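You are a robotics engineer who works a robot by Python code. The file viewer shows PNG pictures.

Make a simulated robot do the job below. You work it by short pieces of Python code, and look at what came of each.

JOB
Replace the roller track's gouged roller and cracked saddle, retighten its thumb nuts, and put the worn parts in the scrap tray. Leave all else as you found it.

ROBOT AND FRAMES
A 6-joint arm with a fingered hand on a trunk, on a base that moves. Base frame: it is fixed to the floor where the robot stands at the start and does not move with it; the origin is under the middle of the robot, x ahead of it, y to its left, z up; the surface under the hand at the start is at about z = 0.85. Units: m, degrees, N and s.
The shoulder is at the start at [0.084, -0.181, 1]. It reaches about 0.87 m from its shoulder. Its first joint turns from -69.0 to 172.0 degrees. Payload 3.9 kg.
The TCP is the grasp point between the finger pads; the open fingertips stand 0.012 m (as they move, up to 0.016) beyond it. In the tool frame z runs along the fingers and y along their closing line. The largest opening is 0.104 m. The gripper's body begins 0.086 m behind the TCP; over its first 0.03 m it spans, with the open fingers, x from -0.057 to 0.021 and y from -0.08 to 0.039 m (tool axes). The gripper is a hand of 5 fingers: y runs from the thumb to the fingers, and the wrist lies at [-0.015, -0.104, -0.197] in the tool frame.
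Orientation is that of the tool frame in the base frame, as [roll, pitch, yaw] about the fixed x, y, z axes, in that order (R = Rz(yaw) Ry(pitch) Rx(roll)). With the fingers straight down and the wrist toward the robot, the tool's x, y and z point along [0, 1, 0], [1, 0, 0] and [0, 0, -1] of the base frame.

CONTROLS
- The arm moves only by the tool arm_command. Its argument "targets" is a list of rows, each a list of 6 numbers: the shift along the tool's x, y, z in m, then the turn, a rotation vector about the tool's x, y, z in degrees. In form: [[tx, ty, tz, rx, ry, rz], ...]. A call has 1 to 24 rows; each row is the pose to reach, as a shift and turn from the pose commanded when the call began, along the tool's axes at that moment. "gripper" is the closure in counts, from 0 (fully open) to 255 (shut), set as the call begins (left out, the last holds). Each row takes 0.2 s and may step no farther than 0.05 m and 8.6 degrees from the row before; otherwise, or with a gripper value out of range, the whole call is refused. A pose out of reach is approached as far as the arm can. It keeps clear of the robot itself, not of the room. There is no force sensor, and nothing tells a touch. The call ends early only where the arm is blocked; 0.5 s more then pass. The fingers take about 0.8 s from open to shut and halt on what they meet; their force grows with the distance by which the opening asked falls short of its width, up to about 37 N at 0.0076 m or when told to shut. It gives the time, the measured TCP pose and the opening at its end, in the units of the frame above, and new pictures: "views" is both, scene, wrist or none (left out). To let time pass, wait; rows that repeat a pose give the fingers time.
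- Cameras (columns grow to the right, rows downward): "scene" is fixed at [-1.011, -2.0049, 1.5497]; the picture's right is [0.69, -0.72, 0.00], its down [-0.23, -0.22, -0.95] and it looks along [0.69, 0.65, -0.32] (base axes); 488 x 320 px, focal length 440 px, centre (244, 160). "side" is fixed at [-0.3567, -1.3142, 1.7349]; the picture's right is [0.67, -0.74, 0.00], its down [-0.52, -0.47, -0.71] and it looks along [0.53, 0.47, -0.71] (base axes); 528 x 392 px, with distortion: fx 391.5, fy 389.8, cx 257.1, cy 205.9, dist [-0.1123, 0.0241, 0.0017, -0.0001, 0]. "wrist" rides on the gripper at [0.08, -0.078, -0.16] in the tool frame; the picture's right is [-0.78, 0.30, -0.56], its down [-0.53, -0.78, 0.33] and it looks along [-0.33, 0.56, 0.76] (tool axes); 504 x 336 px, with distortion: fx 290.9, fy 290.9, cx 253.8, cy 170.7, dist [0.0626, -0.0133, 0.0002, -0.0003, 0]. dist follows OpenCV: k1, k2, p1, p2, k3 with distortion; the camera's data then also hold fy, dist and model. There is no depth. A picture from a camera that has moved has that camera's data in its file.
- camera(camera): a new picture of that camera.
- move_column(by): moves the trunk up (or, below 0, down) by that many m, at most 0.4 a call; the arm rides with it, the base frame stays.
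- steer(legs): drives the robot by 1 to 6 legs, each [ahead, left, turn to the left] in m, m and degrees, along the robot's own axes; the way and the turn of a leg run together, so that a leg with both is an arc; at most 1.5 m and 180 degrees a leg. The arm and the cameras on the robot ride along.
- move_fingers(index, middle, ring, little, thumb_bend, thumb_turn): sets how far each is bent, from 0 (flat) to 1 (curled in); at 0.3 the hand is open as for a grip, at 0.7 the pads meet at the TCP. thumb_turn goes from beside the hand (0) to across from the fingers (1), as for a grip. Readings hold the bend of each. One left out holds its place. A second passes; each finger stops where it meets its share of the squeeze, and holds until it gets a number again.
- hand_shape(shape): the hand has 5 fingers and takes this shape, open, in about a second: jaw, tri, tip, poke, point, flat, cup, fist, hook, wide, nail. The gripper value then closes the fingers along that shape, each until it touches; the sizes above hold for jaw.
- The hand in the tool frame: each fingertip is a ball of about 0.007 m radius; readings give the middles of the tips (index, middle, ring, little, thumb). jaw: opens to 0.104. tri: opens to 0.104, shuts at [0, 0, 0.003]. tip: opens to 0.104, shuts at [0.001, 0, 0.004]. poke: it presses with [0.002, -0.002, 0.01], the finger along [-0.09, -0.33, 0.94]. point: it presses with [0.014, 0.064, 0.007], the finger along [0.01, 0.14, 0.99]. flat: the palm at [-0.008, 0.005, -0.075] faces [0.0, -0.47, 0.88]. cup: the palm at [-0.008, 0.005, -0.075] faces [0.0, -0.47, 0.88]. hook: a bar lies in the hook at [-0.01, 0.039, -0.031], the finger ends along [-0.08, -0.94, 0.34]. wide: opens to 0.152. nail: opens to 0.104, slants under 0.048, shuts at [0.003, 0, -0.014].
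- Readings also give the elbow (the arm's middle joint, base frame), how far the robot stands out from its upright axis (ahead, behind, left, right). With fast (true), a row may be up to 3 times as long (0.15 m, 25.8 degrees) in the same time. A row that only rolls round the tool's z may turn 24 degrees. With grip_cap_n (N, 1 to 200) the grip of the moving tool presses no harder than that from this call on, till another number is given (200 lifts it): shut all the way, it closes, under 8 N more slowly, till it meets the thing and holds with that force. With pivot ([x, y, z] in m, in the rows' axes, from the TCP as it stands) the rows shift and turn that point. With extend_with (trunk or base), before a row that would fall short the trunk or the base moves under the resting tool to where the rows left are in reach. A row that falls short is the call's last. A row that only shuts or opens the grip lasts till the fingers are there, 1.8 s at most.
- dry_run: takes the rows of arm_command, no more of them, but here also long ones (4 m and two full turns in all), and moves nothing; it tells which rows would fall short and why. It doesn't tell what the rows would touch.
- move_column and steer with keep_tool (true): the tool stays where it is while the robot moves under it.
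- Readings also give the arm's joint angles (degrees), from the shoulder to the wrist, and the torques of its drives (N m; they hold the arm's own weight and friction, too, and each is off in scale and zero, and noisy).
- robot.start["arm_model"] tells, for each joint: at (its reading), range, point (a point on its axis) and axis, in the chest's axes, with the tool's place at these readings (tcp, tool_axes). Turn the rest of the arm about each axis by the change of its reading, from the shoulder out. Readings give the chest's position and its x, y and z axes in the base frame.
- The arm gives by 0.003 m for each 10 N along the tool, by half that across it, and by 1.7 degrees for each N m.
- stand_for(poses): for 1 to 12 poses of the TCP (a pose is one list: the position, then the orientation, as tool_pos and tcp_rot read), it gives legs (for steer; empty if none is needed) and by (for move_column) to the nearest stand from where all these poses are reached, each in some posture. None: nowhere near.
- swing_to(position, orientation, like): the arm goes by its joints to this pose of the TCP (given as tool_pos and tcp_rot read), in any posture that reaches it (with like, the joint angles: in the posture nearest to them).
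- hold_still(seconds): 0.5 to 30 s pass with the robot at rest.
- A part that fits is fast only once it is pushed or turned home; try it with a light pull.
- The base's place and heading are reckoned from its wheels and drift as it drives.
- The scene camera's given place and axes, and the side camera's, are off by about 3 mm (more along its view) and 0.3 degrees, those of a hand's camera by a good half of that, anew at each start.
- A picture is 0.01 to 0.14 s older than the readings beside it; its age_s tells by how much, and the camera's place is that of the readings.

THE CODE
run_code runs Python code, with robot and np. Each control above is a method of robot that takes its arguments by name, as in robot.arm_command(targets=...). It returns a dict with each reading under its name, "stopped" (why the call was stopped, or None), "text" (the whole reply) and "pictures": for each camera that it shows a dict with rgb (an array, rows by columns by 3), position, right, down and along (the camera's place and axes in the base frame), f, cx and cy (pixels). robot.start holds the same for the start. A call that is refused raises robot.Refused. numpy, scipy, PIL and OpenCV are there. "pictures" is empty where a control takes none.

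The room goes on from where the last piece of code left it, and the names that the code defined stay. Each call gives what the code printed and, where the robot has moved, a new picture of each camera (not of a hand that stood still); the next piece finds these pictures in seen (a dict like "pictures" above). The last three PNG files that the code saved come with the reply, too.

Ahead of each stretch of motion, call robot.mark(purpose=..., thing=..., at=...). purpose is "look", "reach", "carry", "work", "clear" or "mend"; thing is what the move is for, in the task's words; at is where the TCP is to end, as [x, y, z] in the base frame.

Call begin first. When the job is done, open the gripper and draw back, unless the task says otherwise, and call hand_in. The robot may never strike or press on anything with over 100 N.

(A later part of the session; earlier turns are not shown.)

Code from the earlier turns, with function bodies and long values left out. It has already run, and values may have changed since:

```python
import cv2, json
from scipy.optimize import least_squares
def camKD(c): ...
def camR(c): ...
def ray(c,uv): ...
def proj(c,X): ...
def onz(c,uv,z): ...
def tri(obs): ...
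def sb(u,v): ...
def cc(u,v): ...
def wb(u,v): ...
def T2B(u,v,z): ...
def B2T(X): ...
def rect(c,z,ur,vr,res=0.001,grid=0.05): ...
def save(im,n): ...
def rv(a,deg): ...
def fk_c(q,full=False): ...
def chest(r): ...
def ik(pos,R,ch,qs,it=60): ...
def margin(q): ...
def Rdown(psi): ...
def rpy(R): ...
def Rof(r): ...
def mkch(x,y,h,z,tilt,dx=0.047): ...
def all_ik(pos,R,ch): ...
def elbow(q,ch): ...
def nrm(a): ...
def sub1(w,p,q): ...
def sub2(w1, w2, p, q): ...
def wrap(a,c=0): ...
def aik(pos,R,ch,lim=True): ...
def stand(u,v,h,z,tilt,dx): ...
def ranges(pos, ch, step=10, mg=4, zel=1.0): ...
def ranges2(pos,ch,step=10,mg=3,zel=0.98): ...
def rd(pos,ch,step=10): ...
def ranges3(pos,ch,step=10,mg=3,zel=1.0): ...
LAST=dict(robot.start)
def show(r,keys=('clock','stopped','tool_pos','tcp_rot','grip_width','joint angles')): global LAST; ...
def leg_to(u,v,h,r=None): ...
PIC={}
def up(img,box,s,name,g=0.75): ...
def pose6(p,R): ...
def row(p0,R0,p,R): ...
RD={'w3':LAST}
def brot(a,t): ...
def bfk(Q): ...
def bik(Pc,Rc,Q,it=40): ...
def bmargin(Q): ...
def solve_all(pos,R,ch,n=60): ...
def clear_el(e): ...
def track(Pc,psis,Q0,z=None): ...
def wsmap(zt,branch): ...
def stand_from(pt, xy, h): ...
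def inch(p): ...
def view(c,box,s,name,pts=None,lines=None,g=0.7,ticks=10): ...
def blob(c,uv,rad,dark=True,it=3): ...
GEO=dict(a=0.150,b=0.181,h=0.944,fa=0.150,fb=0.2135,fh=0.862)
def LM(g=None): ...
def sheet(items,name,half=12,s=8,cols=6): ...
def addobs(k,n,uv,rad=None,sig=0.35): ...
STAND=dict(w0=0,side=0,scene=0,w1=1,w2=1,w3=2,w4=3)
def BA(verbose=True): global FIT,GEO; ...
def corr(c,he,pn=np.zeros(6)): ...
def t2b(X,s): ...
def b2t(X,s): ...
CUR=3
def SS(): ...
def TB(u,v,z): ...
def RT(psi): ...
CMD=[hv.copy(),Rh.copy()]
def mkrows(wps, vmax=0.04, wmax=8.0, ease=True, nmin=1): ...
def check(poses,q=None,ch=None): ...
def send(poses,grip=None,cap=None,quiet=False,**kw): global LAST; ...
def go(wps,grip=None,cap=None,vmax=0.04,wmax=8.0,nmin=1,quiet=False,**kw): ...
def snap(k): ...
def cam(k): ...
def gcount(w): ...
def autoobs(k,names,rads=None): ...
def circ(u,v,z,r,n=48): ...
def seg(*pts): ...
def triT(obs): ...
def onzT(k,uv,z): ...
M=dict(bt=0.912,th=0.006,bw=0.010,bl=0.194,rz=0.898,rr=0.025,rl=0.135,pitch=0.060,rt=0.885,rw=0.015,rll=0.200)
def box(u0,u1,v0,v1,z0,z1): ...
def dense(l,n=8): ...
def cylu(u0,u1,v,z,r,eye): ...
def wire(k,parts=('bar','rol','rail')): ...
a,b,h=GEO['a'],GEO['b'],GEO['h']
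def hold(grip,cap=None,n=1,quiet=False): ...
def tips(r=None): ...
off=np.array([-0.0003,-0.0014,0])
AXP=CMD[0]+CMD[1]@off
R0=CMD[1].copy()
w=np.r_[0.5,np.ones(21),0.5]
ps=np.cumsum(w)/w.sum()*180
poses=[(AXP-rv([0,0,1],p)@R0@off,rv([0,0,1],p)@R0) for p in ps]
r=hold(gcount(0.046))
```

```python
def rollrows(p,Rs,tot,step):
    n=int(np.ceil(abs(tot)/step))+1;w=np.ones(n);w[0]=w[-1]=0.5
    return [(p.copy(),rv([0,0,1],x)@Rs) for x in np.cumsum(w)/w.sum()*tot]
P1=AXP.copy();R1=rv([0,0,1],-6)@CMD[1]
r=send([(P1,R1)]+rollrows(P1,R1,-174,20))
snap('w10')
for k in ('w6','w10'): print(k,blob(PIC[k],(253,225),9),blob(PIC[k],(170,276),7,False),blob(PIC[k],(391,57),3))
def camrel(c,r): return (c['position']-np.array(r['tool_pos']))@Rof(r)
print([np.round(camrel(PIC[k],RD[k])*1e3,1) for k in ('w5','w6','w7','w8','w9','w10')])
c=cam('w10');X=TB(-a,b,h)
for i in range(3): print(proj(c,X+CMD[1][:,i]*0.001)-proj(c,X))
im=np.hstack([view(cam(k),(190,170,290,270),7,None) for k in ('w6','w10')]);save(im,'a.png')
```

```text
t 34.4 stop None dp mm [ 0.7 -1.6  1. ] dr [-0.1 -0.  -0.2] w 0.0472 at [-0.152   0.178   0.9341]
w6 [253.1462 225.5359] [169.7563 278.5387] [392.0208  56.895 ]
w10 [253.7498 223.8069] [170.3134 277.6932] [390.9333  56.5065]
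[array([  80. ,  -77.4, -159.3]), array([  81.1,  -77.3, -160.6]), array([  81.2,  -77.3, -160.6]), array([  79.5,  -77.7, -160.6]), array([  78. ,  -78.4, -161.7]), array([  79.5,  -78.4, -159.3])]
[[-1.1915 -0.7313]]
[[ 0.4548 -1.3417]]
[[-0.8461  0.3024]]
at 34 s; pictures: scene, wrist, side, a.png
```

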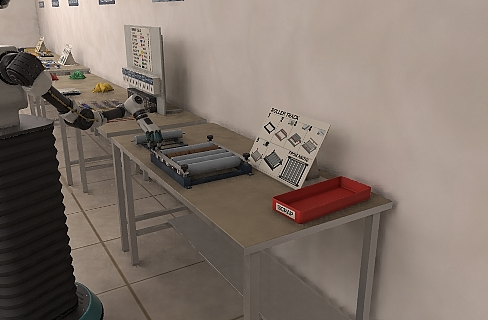

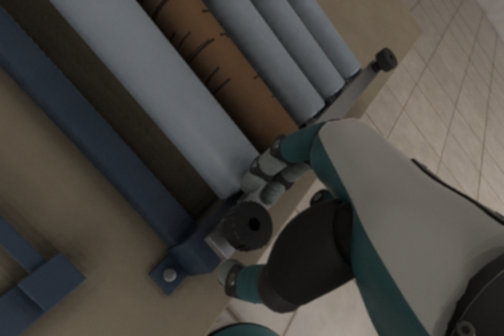

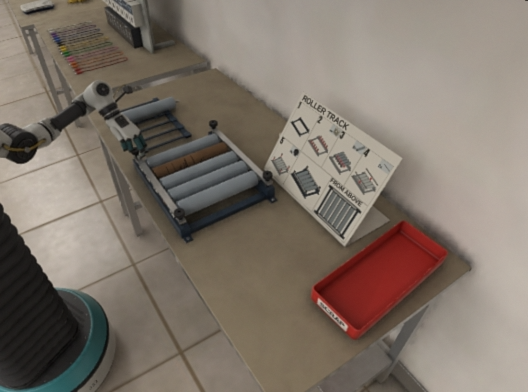

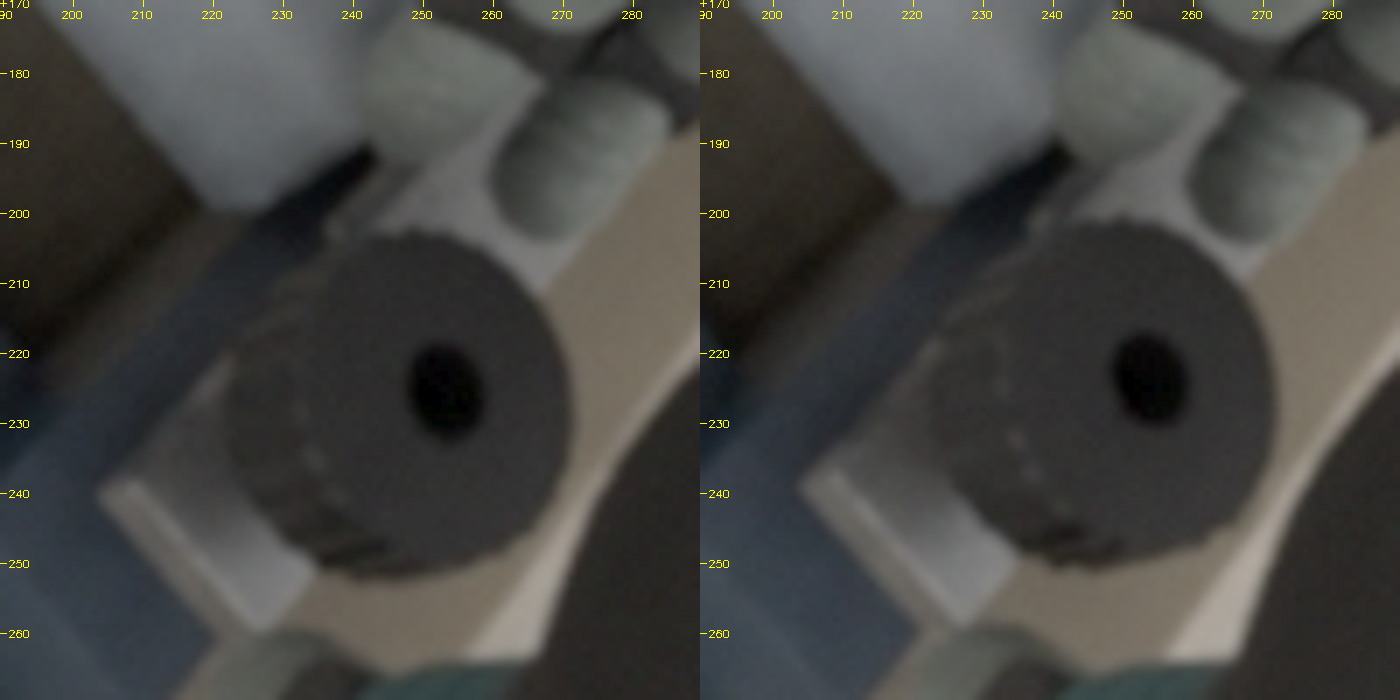

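```python
for k in ('w6','w7','w8','w9','w10'): print(k,RD[k]['joint torques'],RD[k]['bend'])
def avgpic(n=6):
    ps=[robot.camera(camera='wrist')['pictures']['wrist'] for i in range(n)]
    c=dict(ps[-1]);c['rgb']=np.mean([p['rgb'].astype(float) for p in ps],0).round().astype(np.uint8)
    print('pix sd',np.std([p['rgb'].astype(float) for p in ps],0).mean(),'pos sd',np.std([p['position'] for p in ps],0));return c
c=avgpic()
def unwrapnut(c,hole):
    X=onz(c,hole,h);th=np.radians(np.arange(-180,180,0.5));zs=np.arange(0.002,-0.014,-0.00015)
    P_=np.array([[X+[0.015*np.cos(t),0.015*np.sin(t),z] for t in th] for z in zs])
    p=proj(c,P_.reshape(-1,3)).reshape(len(zs),len(th),2).astype(np.float32)
    im=cv2.remap(c['rgb'],p[...,0],p[...,1],cv2.INTER_CUBIC)
    return np.clip((im.astype(float)-10)*5,0,255).astype(np.uint8)
save(cv2.resize(np.vstack([unwrapnut(cam(k),blob(PIC[k],(254,225),9)) for k in ('w6','w7','w8','w9','w10')]),None,fx=2,fy=2),'a.png')
```

```text
w6 [18.45, -1.12, -0.17, 5.76, -1.32, -0.01, 0.08] [0.52, 0.52, 0.95, 0.96, 0.53, 1.0]
w7 [18.53, -1.09, -0.16, 6.42, -1.5, 0.01, 0.07] [0.63, 0.64, 0.97, 0.98, 0.58, 1.0]
w8 [18.01, 2.74, -0.22, 5.7, -0.01, -0.68, 0.2] [0.62, 0.64, 1.0, 1.0, 0.58, 1.0]
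w9 [18.38, 2.82, -0.17, 6.33, 0.05, 0.08, 0.02] [0.52, 0.52, 0.95, 0.96, 0.51, 1.0]
w10 [18.37, -1.76, -0.02, 6.1, -1.23, -0.09, -0.02] [0.52, 0.52, 0.95, 0.96, 0.51, 1.0]
pix sd 3.4393646976782026 pos sd [0. 0. 0.]
at 34 s; pictures: a.png
```

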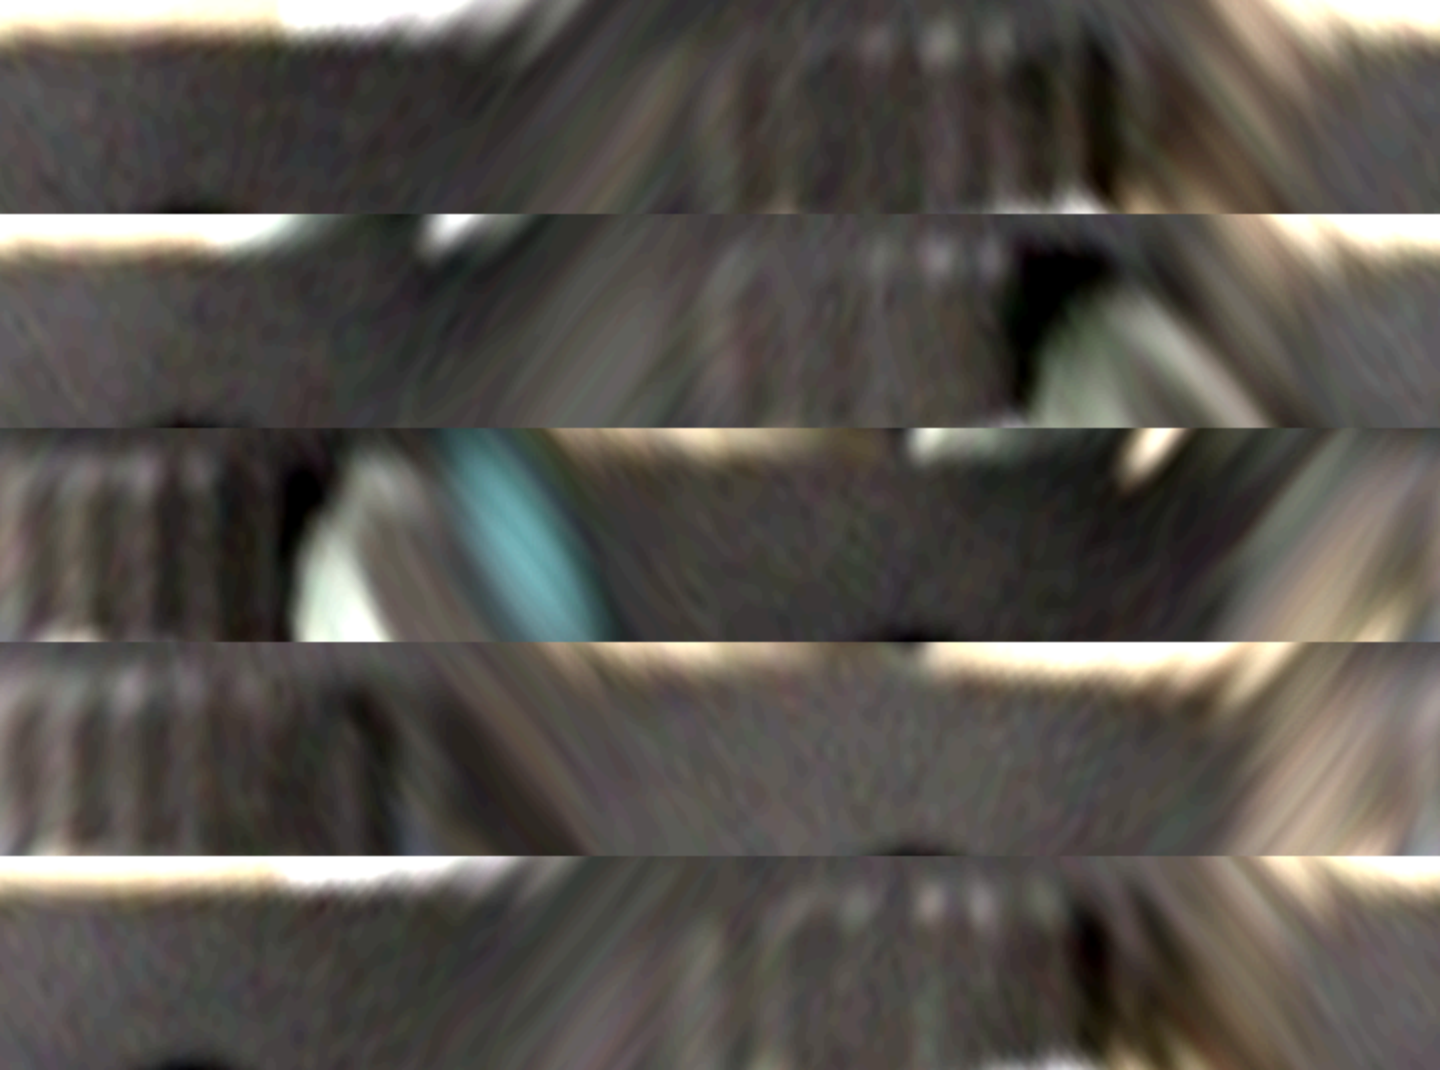

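```python
PIC['w10']=c
def snap(k,n=4):
    ps=[robot.camera(camera='wrist')['pictures']['wrist'] for i in range(n)]
    c=dict(ps[-1]);c['rgb']=np.mean([p['rgb'].astype(float) for p in ps],0).round().astype(np.uint8)
    PIC[k]=c;RD[k]=LAST;STAND[k]=CUR;CM[k]=(CMD[0].copy(),CMD[1].copy());return c
CM={}
def shiftpatch(c0,c1,box):
    x0,y0,x1,y1=box
    g0=cv2.GaussianBlur(c0['rgb'].astype(np.float32).mean(2),(0,0),0.7);g1=cv2.GaussianBlur(c1['rgb'].astype(np.float32).mean(2),(0,0),0.7)
    W=np.array([[1,0,x0],[0,1,y0]],np.float32)
    cc_,W=cv2.findTransformECC(g0[y0:y1,x0:x1].copy(),g1,W,cv2.MOTION_TRANSLATION,(3,100,1e-6),None,1)
    return W[:,2]-[x0,y0]
P1=CMD[0]+CMD[1]@np.array([0.0009,-0.0007,0])
R0=CMD[1].copy()
r=send([(P1,R0)],quiet=True)
r=hold(255,cap=200);print(tips()*1e3,r['joint torques'])
r=send(rollrows(P1,R0,180,12));print(tips()*1e3,r['joint torques'])
snap('w11')
r=send([(P1,CMD[1].copy())]+rollrows(P1,CMD[1].copy(),-180,20),grip=gcount(0.046))
snap('w12')
print(blob(PIC['w11'],(254,224),9))
print(blob(PIC['w12'],(254,224),9)-blob(PIC['w10'],(254,224),9),shiftpatch(PIC['w10'],PIC['w12'],(198,228,222,256)))
im=np.hstack([view(cam(k),(190,170,290,270),7,None) for k in ('w10','w12')]);save(im,'a.png')
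```

```text
t 36.7 stop None dp mm [ 0.4 -0.9  1. ] dr [-0.1  0.1 -0. ] w 0.0188 at [-0.1519  0.1796  0.9341]
[[ 12.9  14.8   2.7]
 [ -3.1  19.    3.8]
 [ -5.3 -19.1   2.1]] [19.28, -1.53, -0.11, 6.26, -1.48, -0.01, 0.05]
t 40.7 stop None dp mm [0.1 9.8 1.7] dr [ 1.  -0.   0.3] w 0.0059 at [-0.155   0.1898  0.9348]
[[ 11.7   5.7   2.7]
 [ -6.5   7.7   1.1]
 [-11.6  10.2  -8.5]] [18.67, 12.45, -0.01, 6.06, -2.8, -0.68, -0.03]
t 44.1 stop None dp mm [-0.8 -0.9 -0.8] dr [-0.   0.1  0.1] w 0.0473 at [-0.1531  0.1792  0.9323]
[245.1923 231.622 ]
[ 2.0076 -1.8822] [ 1.718  -1.2481]
at 44 s; pictures: scene, wrist, side, a.png
```

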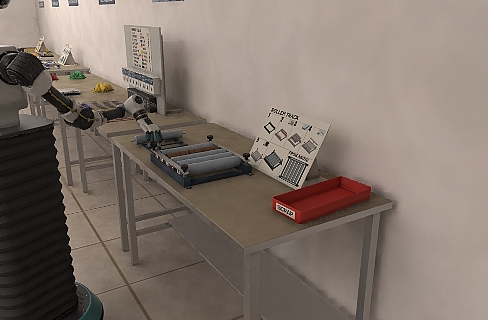

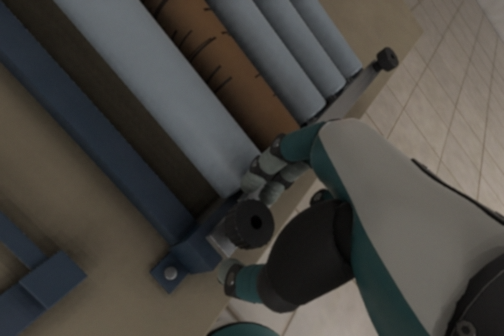

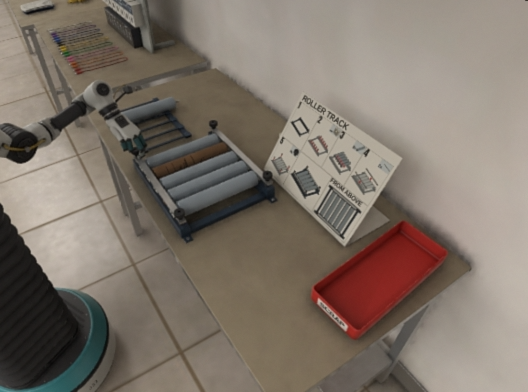

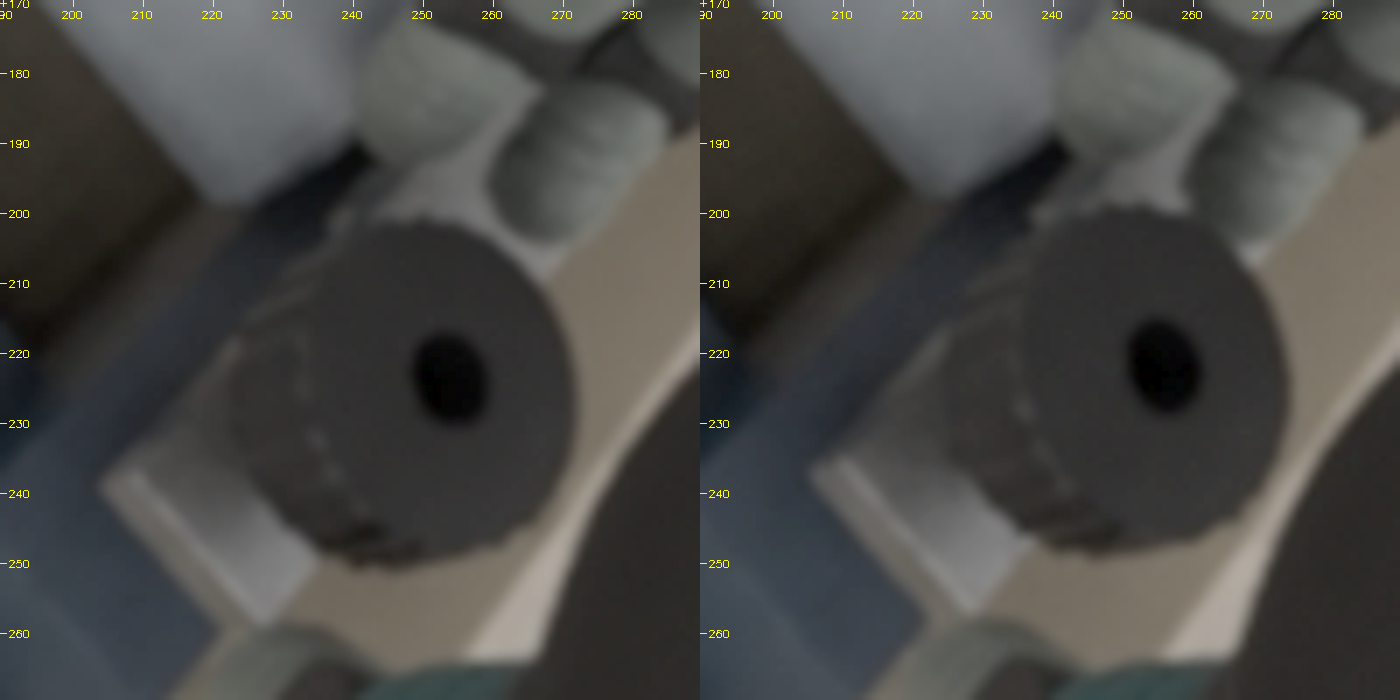

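```python
def nutrise(k0,k1,feat,Xn):
    # feat: track-frame points of fixed corners; fit the camera's change, then the nut's rise
    c0,c1=PIC[k0],PIC[k1];cc0=cam(k0);X=t2b(np.array(feat),SS());p0=proj(cc0,X);d=[]
    for p in p0:
        x,y=np.round(p).astype(int);d.append(shiftpatch(c0,c1,(x-9,y-9,x+10,y+10)))
    d=np.array(d);pn=blob(c0,proj(cc0,Xn)[0],9);dn=blob(c1,pn,9)-pn
    def res(x):
        c=corr(cc0,np.zeros(6),x[:6])
        return np.r_[((proj(c,X)-p0-d)/0.1).ravel(),(proj(c,Xn+[0,0,x[6]])[0]-proj(cc0,Xn)[0]-dn)/0.1,x[:3]/0.003,x[3:6]/0.3]
    f=least_squares(res,np.zeros(7),x_scale=0.001);print('rise mm',round(f.x[6]*1e3,2),'res',np.round(f.fun[:-6]*0.1,2));return f.x[6]
feat=[(-0.1525,0.2126,0.8526),(-0.1376,0.199,0.885),(-0.1674,0.199,0.885),(-0.1403,0.2217,0.847),(-a,-b,h),(-0.135,0.145,0.90)]
nutrise('w6','w10',feat,TB(-a,b,h));nutrise('w6','w12',feat,TB(-a,b,h))
view(cam('w11'),(180,130,340,300),6,'a.png')
```

```text
rise mm 1.38 res [ 0.16 -0.23 -0.21  0.   -0.16 -0.31 -0.03  0.42 -0.    0.02  0.24 -0.    0.04  0.1 ]
rise mm 3.64 res [ 0.27 -0.5  -0.7   0.48 -0.16 -0.59  0.03  0.6  -0.04  0.08  0.63 -0.17  0.04  0.1 ]
at 44 s; pictures: a.png
```

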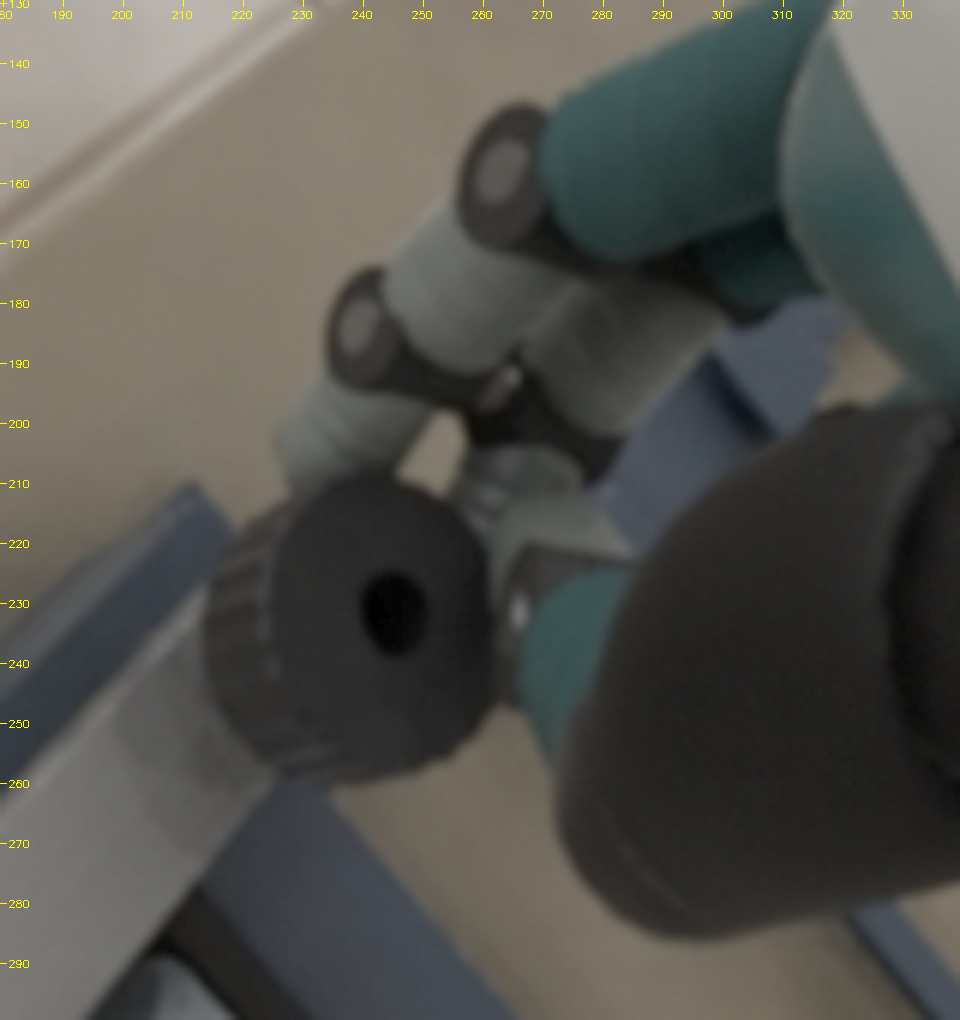

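```python
im=np.hstack([view(cam(k),(145,185,280,300),5,None,pts=t2b(np.array(feat),SS())) for k in ('w6','w12')]);save(im,'a.png')
g0=PIC['w6']['rgb'].astype(float).mean(2);g1=PIC['w12']['rgb'].astype(float).mean(2);g1*=g0.mean()/g1.mean()
d=np.clip(128+(g1-g0)*5,0,255).astype(np.uint8)
save(cv2.resize(d,None,fx=3,fy=3,interpolation=cv2.INTER_CUBIC),'b.png')
```

```text
at 44 s; pictures: a.png, b.png
```

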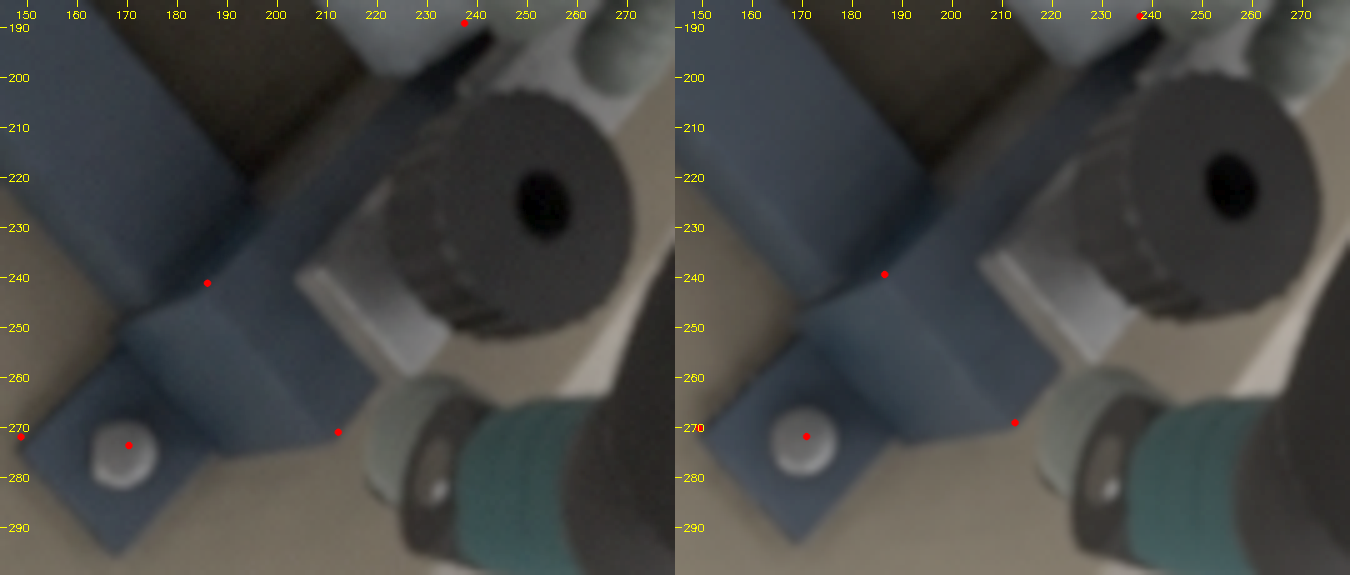

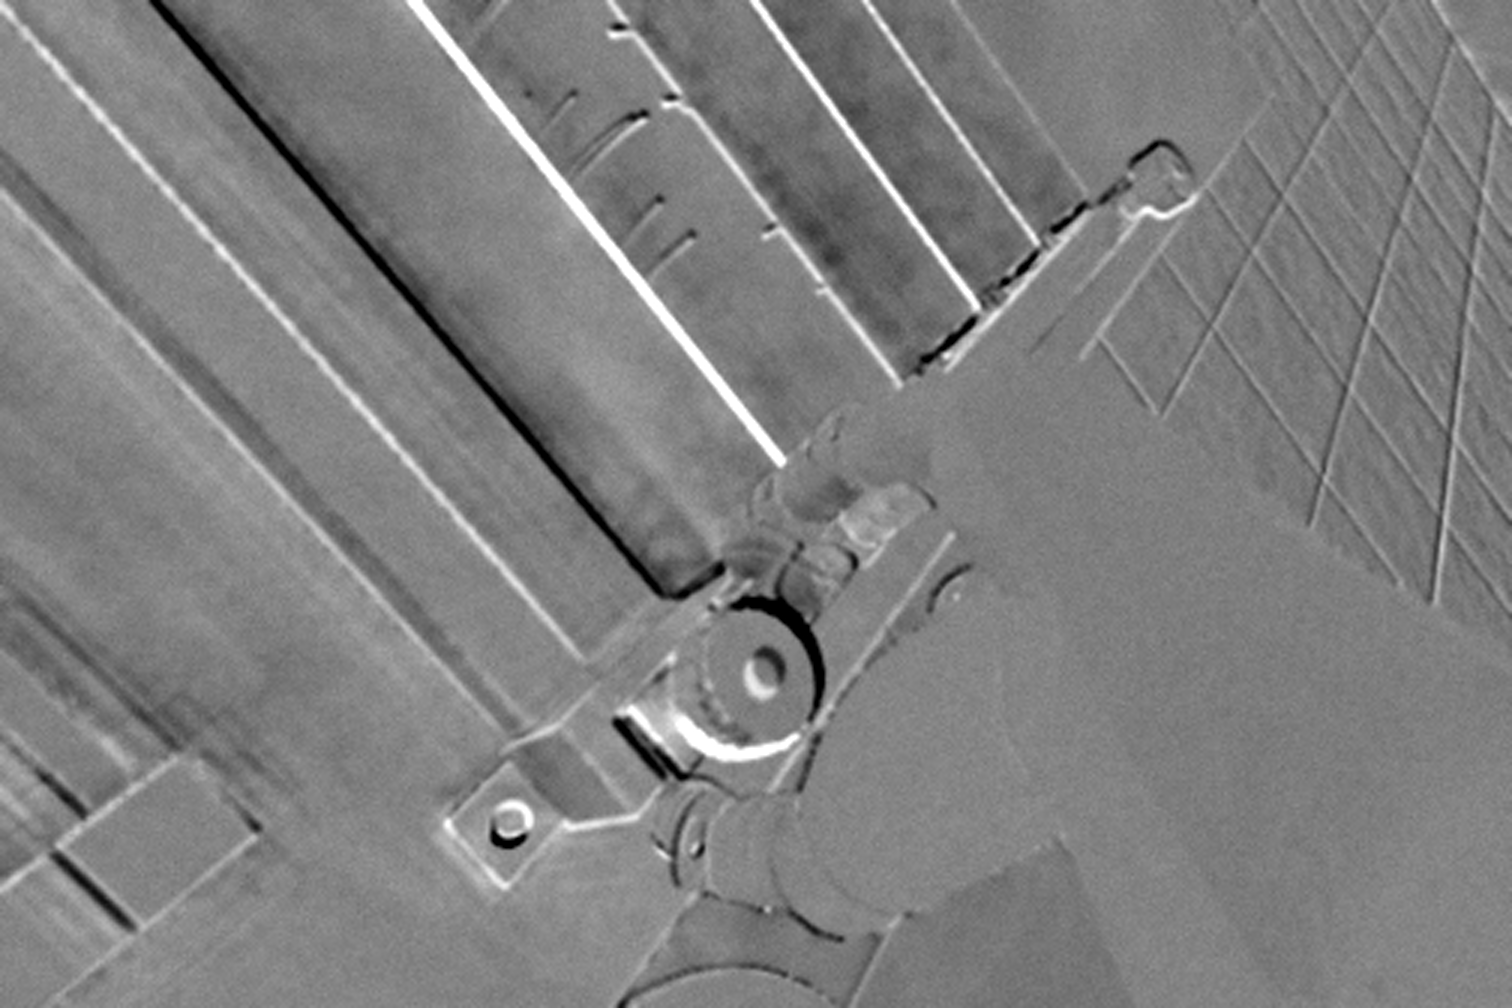

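```python
def helix(p,Rs,tot,step,dz,lead=0):
    n=int(np.ceil(abs(tot)/step))+1;w=np.ones(n);w[0]=w[-1]=0.5
    f=np.cumsum(w)/w.sum()
    return [(p+np.array([0,0,dz*x]),rv([0,0,1],tot*x)@Rs) for x in f]
P1=CMD[0]+CMD[1]@np.array([0.0002,0.0005,0])+[0,0,0.001];R0=CMD[1].copy()
r=send([(P1,R0)],grip=255,cap=12);print(tips()*1e3,r['joint torques']);snap('w13',1)
r=hold(255);print(tips()*1e3,r['joint torques'])
```

```text
t 44.8 stop None dp mm [0.7 1.2 0.5] dr [-0.   0.2  0.1] w 0.0339 at [-0.1517  0.1813  0.9346]
[[  9.2  21.2   4. ]
 [ -8.9  21.6   3.5]
 [ -0.9 -24.7   2.6]] [18.23, -0.88, 0.03, 5.76, -1.22, -0.01, 0.08]
t 45.7 stop None dp mm [ 1.1 -0.2 -1.6] dr [-0.   0.2  0.1] w 0.0249 at [-0.151   0.18    0.9325]
[[  9.1  17.7   3.5]
 [ -8.6  17.8   3.2]
 [ -0.1 -20.8   2.8]] [17.69, -2.68, -0.13, 6.28, -1.05, -0.19, -0.02]
at 46 s; pictures: scene, wrist, side
```

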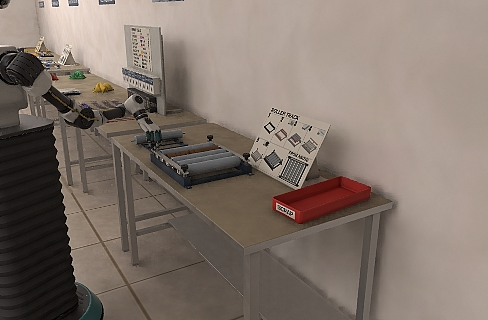

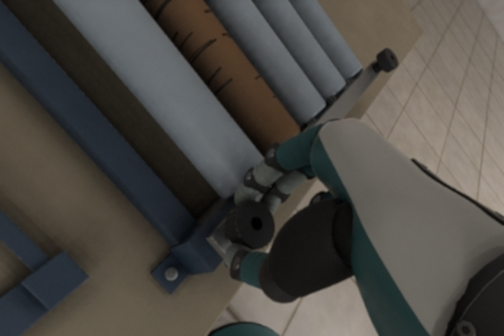

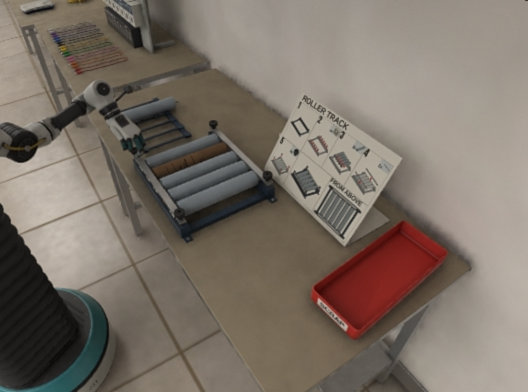

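```python
r=send(helix(P1,R0,180,12,0.0028),fast=True);print(tips()*1e3,r['joint torques']);snap('w14')
print(blob(PIC['w14'],(254,224),9))
im=np.hstack([view(cam(k),(190,170,290,290),7,None) for k in ('w9','w14')]);save(im,'a.png')
```

```text
t 49.4 stop None dp mm [ 0.9  1.1 -1.8] dr [ 0.4  0.  -0.1] w 0.0233 at [-0.1515  0.1812  0.9351]
[[  9.1  17.7   3.5]
 [ -8.6  17.8   3.2]
 [ -0.1 -20.8   2.8]] [21.61, 3.97, -0.08, 7.48, -0.09, -0.01, -0.02]
[254.7599 223.5045]
at 49 s; pictures: scene, wrist, side, a.png
```

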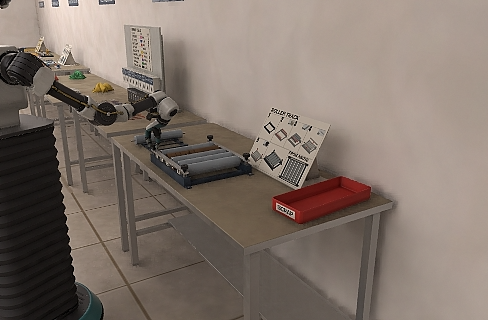

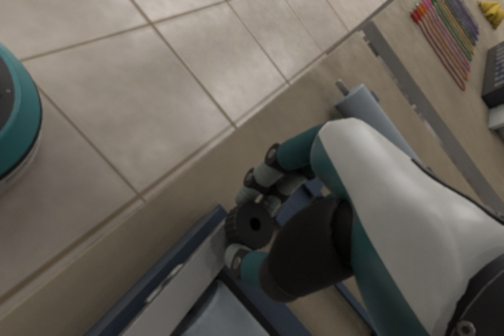

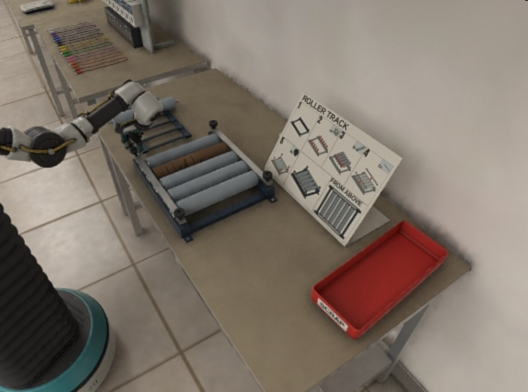

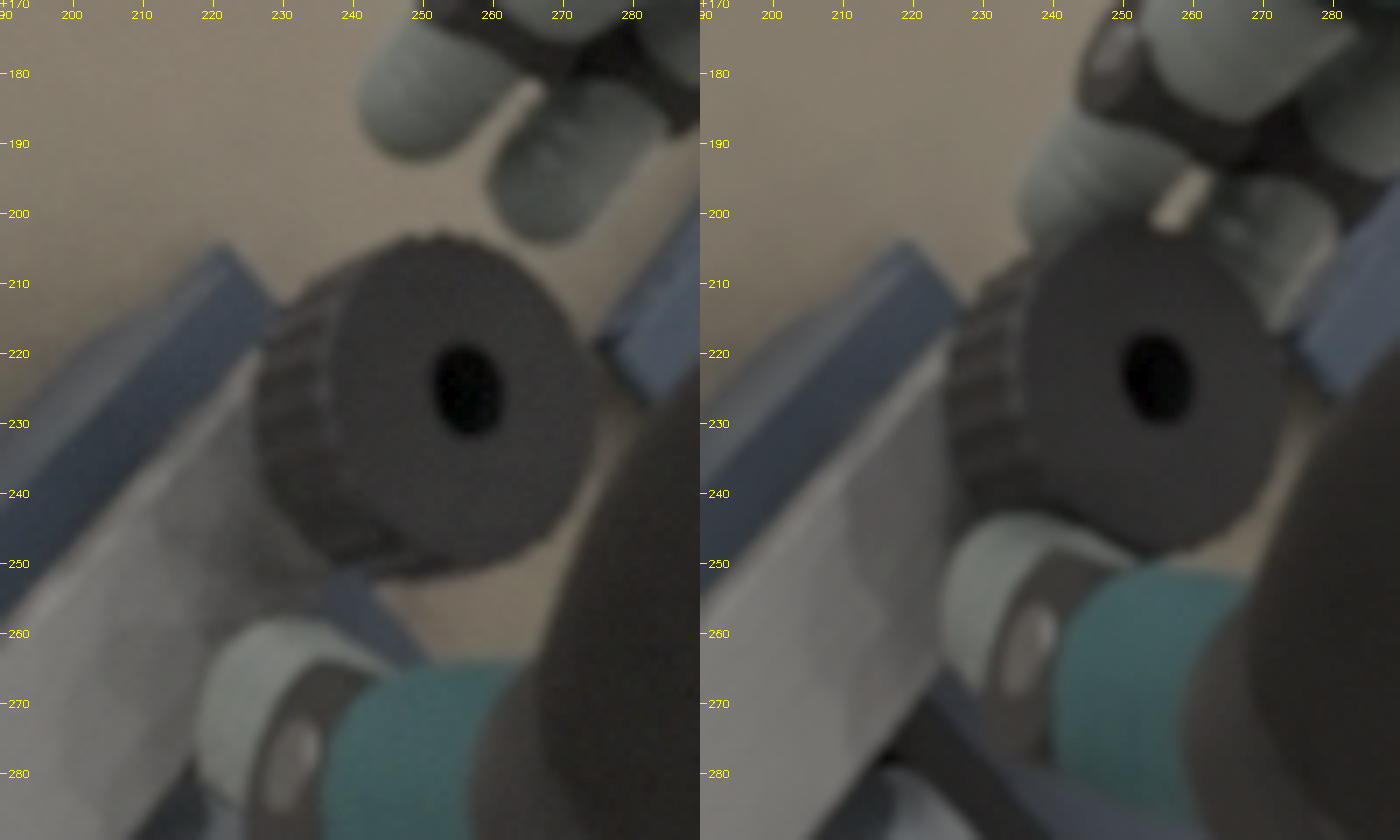

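```python
OPEN=gcount(0.044)
def back_to(Pn,tot,step=22):
    # open, then roll back to the stroke's start
    Rs=CMD[1].copy();p=CMD[0].copy()
    rows=helix(p,Rs,tot,step,0);f=np.linspace(0,1,len(rows)+1)[1:]
    rows=[(p+(Pn-p)*x,R) for x,(q_,R) in zip(f,rows)]
    return send([(p,Rs)]+rows,grip=OPEN,fast=True,quiet=True)
def stroke(tot,dz,cap=12,step=14):
    p=CMD[0].copy();Rs=CMD[1].copy()
    return send([(p,Rs)]+helix(p,Rs,tot,step,dz),grip=255,cap=cap,fast=True,quiet=True)
NSTROKE=3
for i in range(3):
    P1=P1+[0,0,0.0006]
    r=back_to(P1,-180);snap('s%d'%NSTROKE,2);pb=blob(PIC['s%d'%NSTROKE],(254,224),9)
    r=stroke(180,0.0028);NSTROKE+=1;snap('e%d'%NSTROKE,2)
    print(NSTROKE,r['clock'],'start px',pb,'end px',blob(PIC['e%d'%NSTROKE],(254,224),9),'J',r['joint torques'],np.round(tips()*1e3,1).tolist())
    if r['joint torques'][0]<19.8: break
```

```text
4 57.4 start px [253.9513 222.5641] end px [253.8109 222.7445] J [19.73, 4.54, -0.08, 6.67, -0.49, -0.17, -0.02] [[7.6, 17.9, 4.2], [-9.0, 17.9, 4.7], [-0.3, -20.9, 3.4]]
at 57 s; pictures: scene, wrist, side
```

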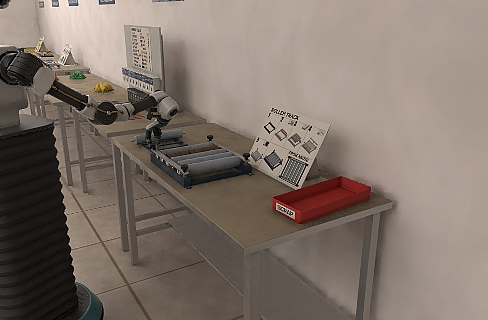

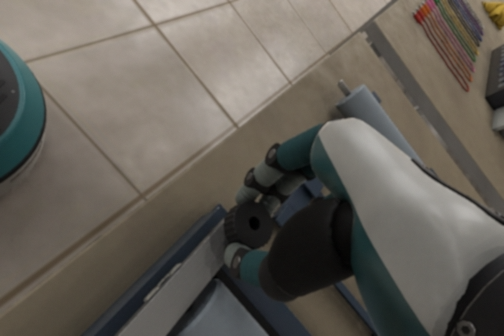

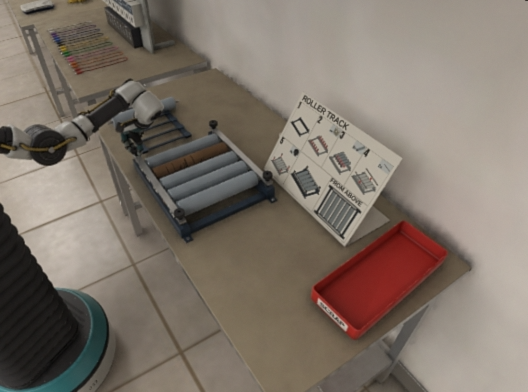

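```python
rr=[robot.camera(camera='wrist') for i in range(4)];print(rr[0].keys());print([x.get('joint torques') for x in rr])
r=send([(CMD[0]+[0,0,0.002],CMD[1].copy())]);print(r['joint torques'],np.round(tips()*1e3,1).tolist());snap('e4b',2);print(blob(PIC['e4b'],(254,224),9),shiftpatch(PIC['e4'],PIC['e4b'],(205,195,228,220)))
```

```text
dict_keys(['stopped', 'text', 'taken', 'pictures'])
[None, None, None, None]
t 57.8 stop None dp mm [ 0.5  0.  -1.9] dr [0.2 0.2 0.2] w 0.0223 at [-0.1516  0.1801  0.9376]
[20.19, 5.2, -0.1, 7.22, -0.18, -0.32, 0.08] [[7.6, 17.9, 4.2], [-9.0, 17.9, 4.7], [-0.3, -20.9, 3.4]]
[253.9198 222.8579] [-0.0911 -0.0846]
at 58 s; pictures: scene, wrist, side
```

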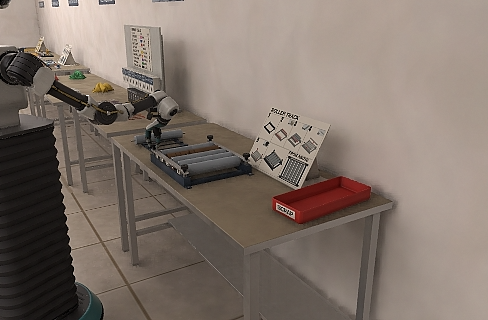

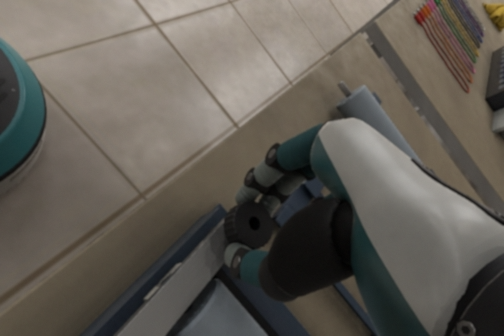

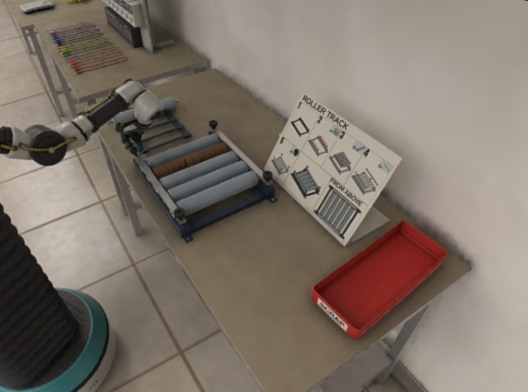

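```python
def diffim(k0,k1,name,s=3,box=(0,0,504,336)):
    g0=PIC[k0]['rgb'].astype(float).mean(2);g1=PIC[k1]['rgb'].astype(float).mean(2);g1*=g0.mean()/g1.mean()
    d=np.clip(128+(g1-g0)*5,0,255).astype(np.uint8)[box[1]:box[3],box[0]:box[2]]
    save(cv2.resize(d,None,fx=s,fy=s,interpolation=cv2.INTER_CUBIC),name)
diffim('e4','e4b','a.png',2);diffim('w14','e4b','b.png',2)
for k in ('w9','e4','e4b'):
    print(k,[np.round(shiftpatch(PIC['w14'],PIC[k],bx),2) for bx in ((205,196,226,214),(140,262,185,305),(335,78,365,112))],PIC[k]['position'],RD[k]['tool_pos'],RD[k]['joint angles'])
```

```text
w9 [array([1.99, 0.3 ]), array([1.78, 1.01]), array([3.78, 0.78])] [ 0.086  -0.3742  1.0947] [0.157, -0.2897, 0.9329] [45.9, 13.9, 0.0, 53.1, 47.2, -99.1, -86.1]
e4 [array([ 0.01, -0.37]), array([-1.54, -0.93]), array([1.4 , 0.66])] [ 0.0875 -0.3745  1.0975] [0.1603, -0.2907, 0.9373] [46.3, 14.0, 0.0, 52.8, 47.2, -99.4, -86.2]
e4b [array([-0.13, -0.49]), array([-1.59, -1.58]), array([1.89, 1.29])] [ 0.0881 -0.3761  1.0965] [0.1603, -0.2907, 0.9376] [46.5, 14.1, 0.0, 52.6, 47.4, -99.5, -86.3]
at 58 s; pictures: a.png, b.png
```

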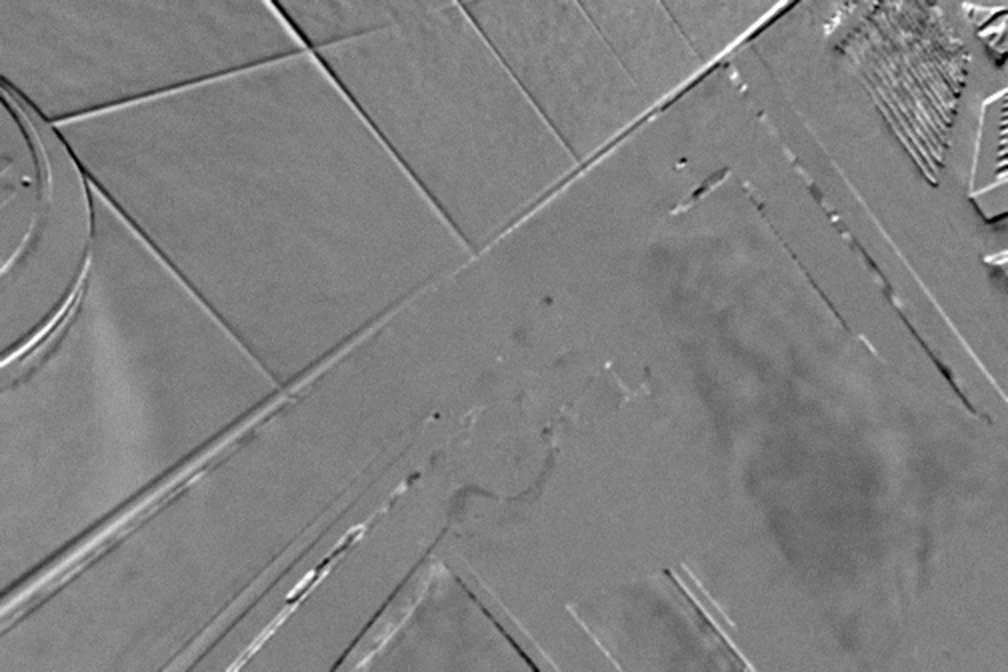

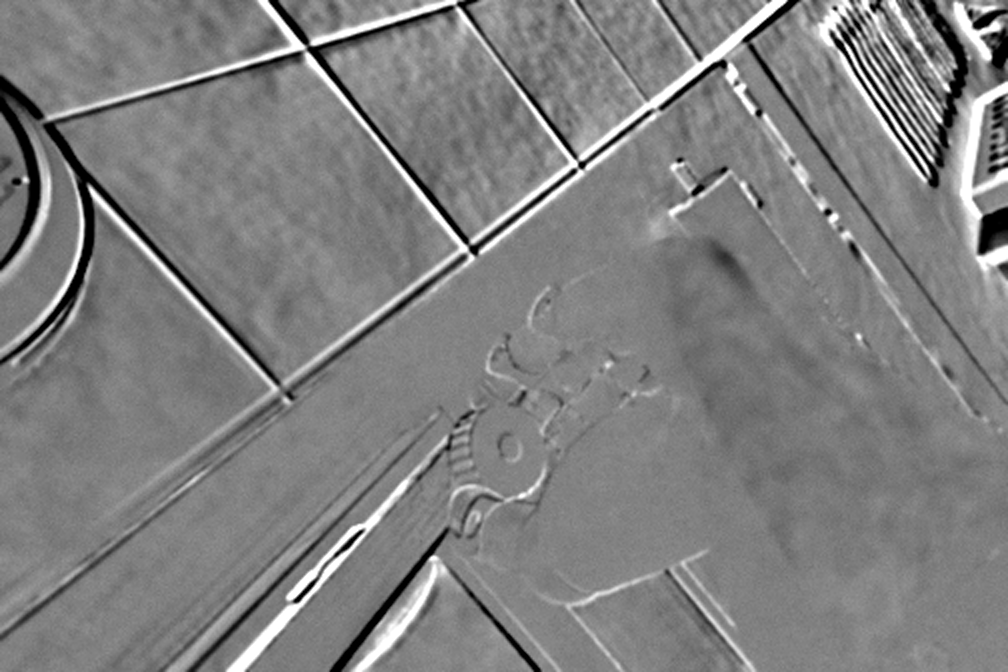

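```python
def rel_pose(k0,k1,feats,half=8):
    cc0=cam(k0);X=[];d=[];p0=[]
    for uv,z in feats:
        x,y=uv
        try: dd=shiftpatch(PIC[k0],PIC[k1],(x-half,y-half,x+half+1,y+half+1))
        except cv2.error: continue
        X.append(onz(cc0,uv,z));d.append(dd);p0.append(uv)
    X=np.array(X);d=np.array(d);p0=np.array(p0,float)
    f=least_squares(lambda x:np.r_[((proj(corr(cc0,np.zeros(6),x),X)-p0-d)/0.1).ravel(),x[:3]/0.004,x[3:]/0.5],np.zeros(6),x_scale=0.001,loss='soft_l1')
    return corr(cc0,np.zeros(6),f.x),f.x,np.round(f.fun[:-6]*0.1,1)
F=[((169,275),0.853),((150,274),0.847),((168,294),0.847),((189,276),0.846),((170,249),0.846),((88,275),0.862),((61,256),0.862),((45,311),0.862),((387,59),0.93),((424,36),0.845),((222,198),0.895),((221,77),0.91),((200,10),0.9),((437,201),0.0),((481,170),0.0),((479,95),0.0),((437,104),0.0)]
for k in ('w10','w12','s3'):
    c1,x,res=rel_pose('w6',k,F)
    X0=onz(cam('w6'),blob(PIC['w6'],(254,224),9),h);pn=blob(PIC[k],(254,224),9)
    g=least_squares(lambda z:proj(c1,X0+[0,0,z[0]])[0]-pn,[0.])
    Xb=onz(cam('w6'),(207,240),0.909);db=shiftpatch(PIC['w6'],PIC[k],(200,233,215,247))
    print(k,'cam',x,'rise',g.x*1e3,g.fun,'bar resid',np.array([207,240])+db-proj(c1,Xb)[0]);print(res)
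```

```text
w10 cam [-0.0006  0.0014 -0.0003  0.259   0.1507  0.1492] rise [0.5318] [-0.007  -0.0199] bar resid [-0.0805 -0.3106]
[ 0.   0.1 -0.3  0.8  0.3 -0.3  0.4  0.  -0.1  0.  -0.2 -0.1  0.2 -0.3 -0.3 -0.   0.  -0.2 -0.1 -0.1  0.6  0.3 -0.   0.  -0.   0.1 -5.1 -1.9  0.
  0.1  0.   0.   0.   0. ]
w12 cam [-0.0001  0.0023 -0.0009  0.1151 -0.0689  0.027 ] rise [1.5161] [0.0191 0.055 ] bar resid [0.6568 0.1301]
[-0.  -0.  -0.6  1.1 -0.3 -0.1  0.1  0.2  0.1 -0.1 -0.2 -0.1  0.  -0.   0.1  0.  -0.1  0.   0.1 -0.2  0.1  0.2  0.3 -0.2 -0.1  0.2  1.5  0.9 -0.1
  0.1 -0.1 -0.1  0.  -0. ]
s3 cam [-0.0004  0.0021  0.0015  0.1173  0.0503  0.1044] rise [1.8703] [0.0137 0.0391] bar resid [ 0.1843 -0.1431]
[-0.   0.  -0.1  0.5  0.2 -0.1  0.5  0.1  0.3 -0.2 -0.2 -0.  -0.2 -0.4 -0.  -0.   0.  -0.1 -0.4  0.4  0.4  0.3 -0.2  0.3  0.2  0.1 -1.1 -0.7  0.2
  0.1 -0.  -0.2  0.  -0. ]
at 58 s; pictures: none, as the robot has not moved
```

```python
FE=[((219,207),0.885),((237,126),0.0),((144,200),0.0),((154,24),0.0),((289,82),0.0),((231,3+6),0.0),((343,84),0.885),((366,87),0.89),((338,106),0.89),((217,281),0.90),((430,14),0.85),((470,86),0.85),((301,195),0.862),((280,217),0.862)]
def nutz(kref,k,F,zref,uv=(254,224)):
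    c1,x,res=rel_pose(kref,k,F)
    X0=onz(cam(kref),blob(PIC[kref],uv,9),zref);pn=blob(PIC[k],uv,9)
    g=least_squares(lambda z:proj(c1,X0+[0,0,z[0]])[0]-pn,[0.]);return g.x[0],np.abs(g.fun).max(),np.median(np.abs(res))
for k in ('w9','w14','e4b'): print(k,nutz('e4',k,FE,h+0.0025))
for i in range(4):
    P1=P1+[0,0,0.000625]
    r=back_to(P1,-180);snap('s%d'%NSTROKE,2);pb=blob(PIC['s%d'%NSTROKE],(254,224),9)
    r=stroke(180,0.004);NSTROKE+=1;snap('e%d'%NSTROKE,3)
    z=nutz('e4','e%d'%NSTROKE,FE,h+0.0025);ex=(NSTROKE-4)*0.000625
    print(NSTROKE,r['clock'],'start px',pb,'end px',blob(PIC['e%d'%NSTROKE],(254,224),9),'rise',np.round(z[0]*1e3,2),'expected',ex*1e3,np.round(z[1:],2),'J',r['joint torques'],np.round(tips()*1e3,1).tolist())
    if z[0]-ex>0.0015 or z[0]-ex<-0.0015: break
```

```text
w9 (np.float64(-0.0011663010845903514), np.float64(0.9376294706416388), np.float64(0.2))
w14 (np.float64(-0.0006702382830400783), np.float64(0.0546024408326673), np.float64(0.2))
e4b (np.float64(0.00015517146891664115), np.float64(0.07994487778984194), np.float64(0.1))
5 65.3 start px [256.3332 224.1382] end px [253.7597 223.6437] rise 0.59 expected 0.625 [0.  0.1] J [21.19, 3.95, -0.13, 7.83, -0.26, -0.04, 0.05] [[9.5, 17.2, 4.9], [-9.0, 18.0, 4.0], [0.8, -20.9, 3.4]]
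6 72.9 start px [254.7209 224.1858] end px [253.3277 222.9467] rise 1.21 expected 1.25 [0.12 0.15] J [20.9, 2.21, -0.17, 7.61, 0.39, -0.24, 0.12] [[9.3, 17.9, 3.6], [-7.3, 18.4, 3.8], [-0.5, -21.1, 3.4]]
7 80.5 start px [255.5861 224.6898] end px [255.2706 223.2424] rise 5.34 expected 1.875 [0.3 0.2] J [19.03, 2.46, -0.19, 6.03, 0.07, -0.09, 0.07] [[8.9, 17.8, 3.6], [-8.8, 18.0, 3.7], [0.1, -20.7, 2.5]]
at 81 s; pictures: scene, wrist, side
```

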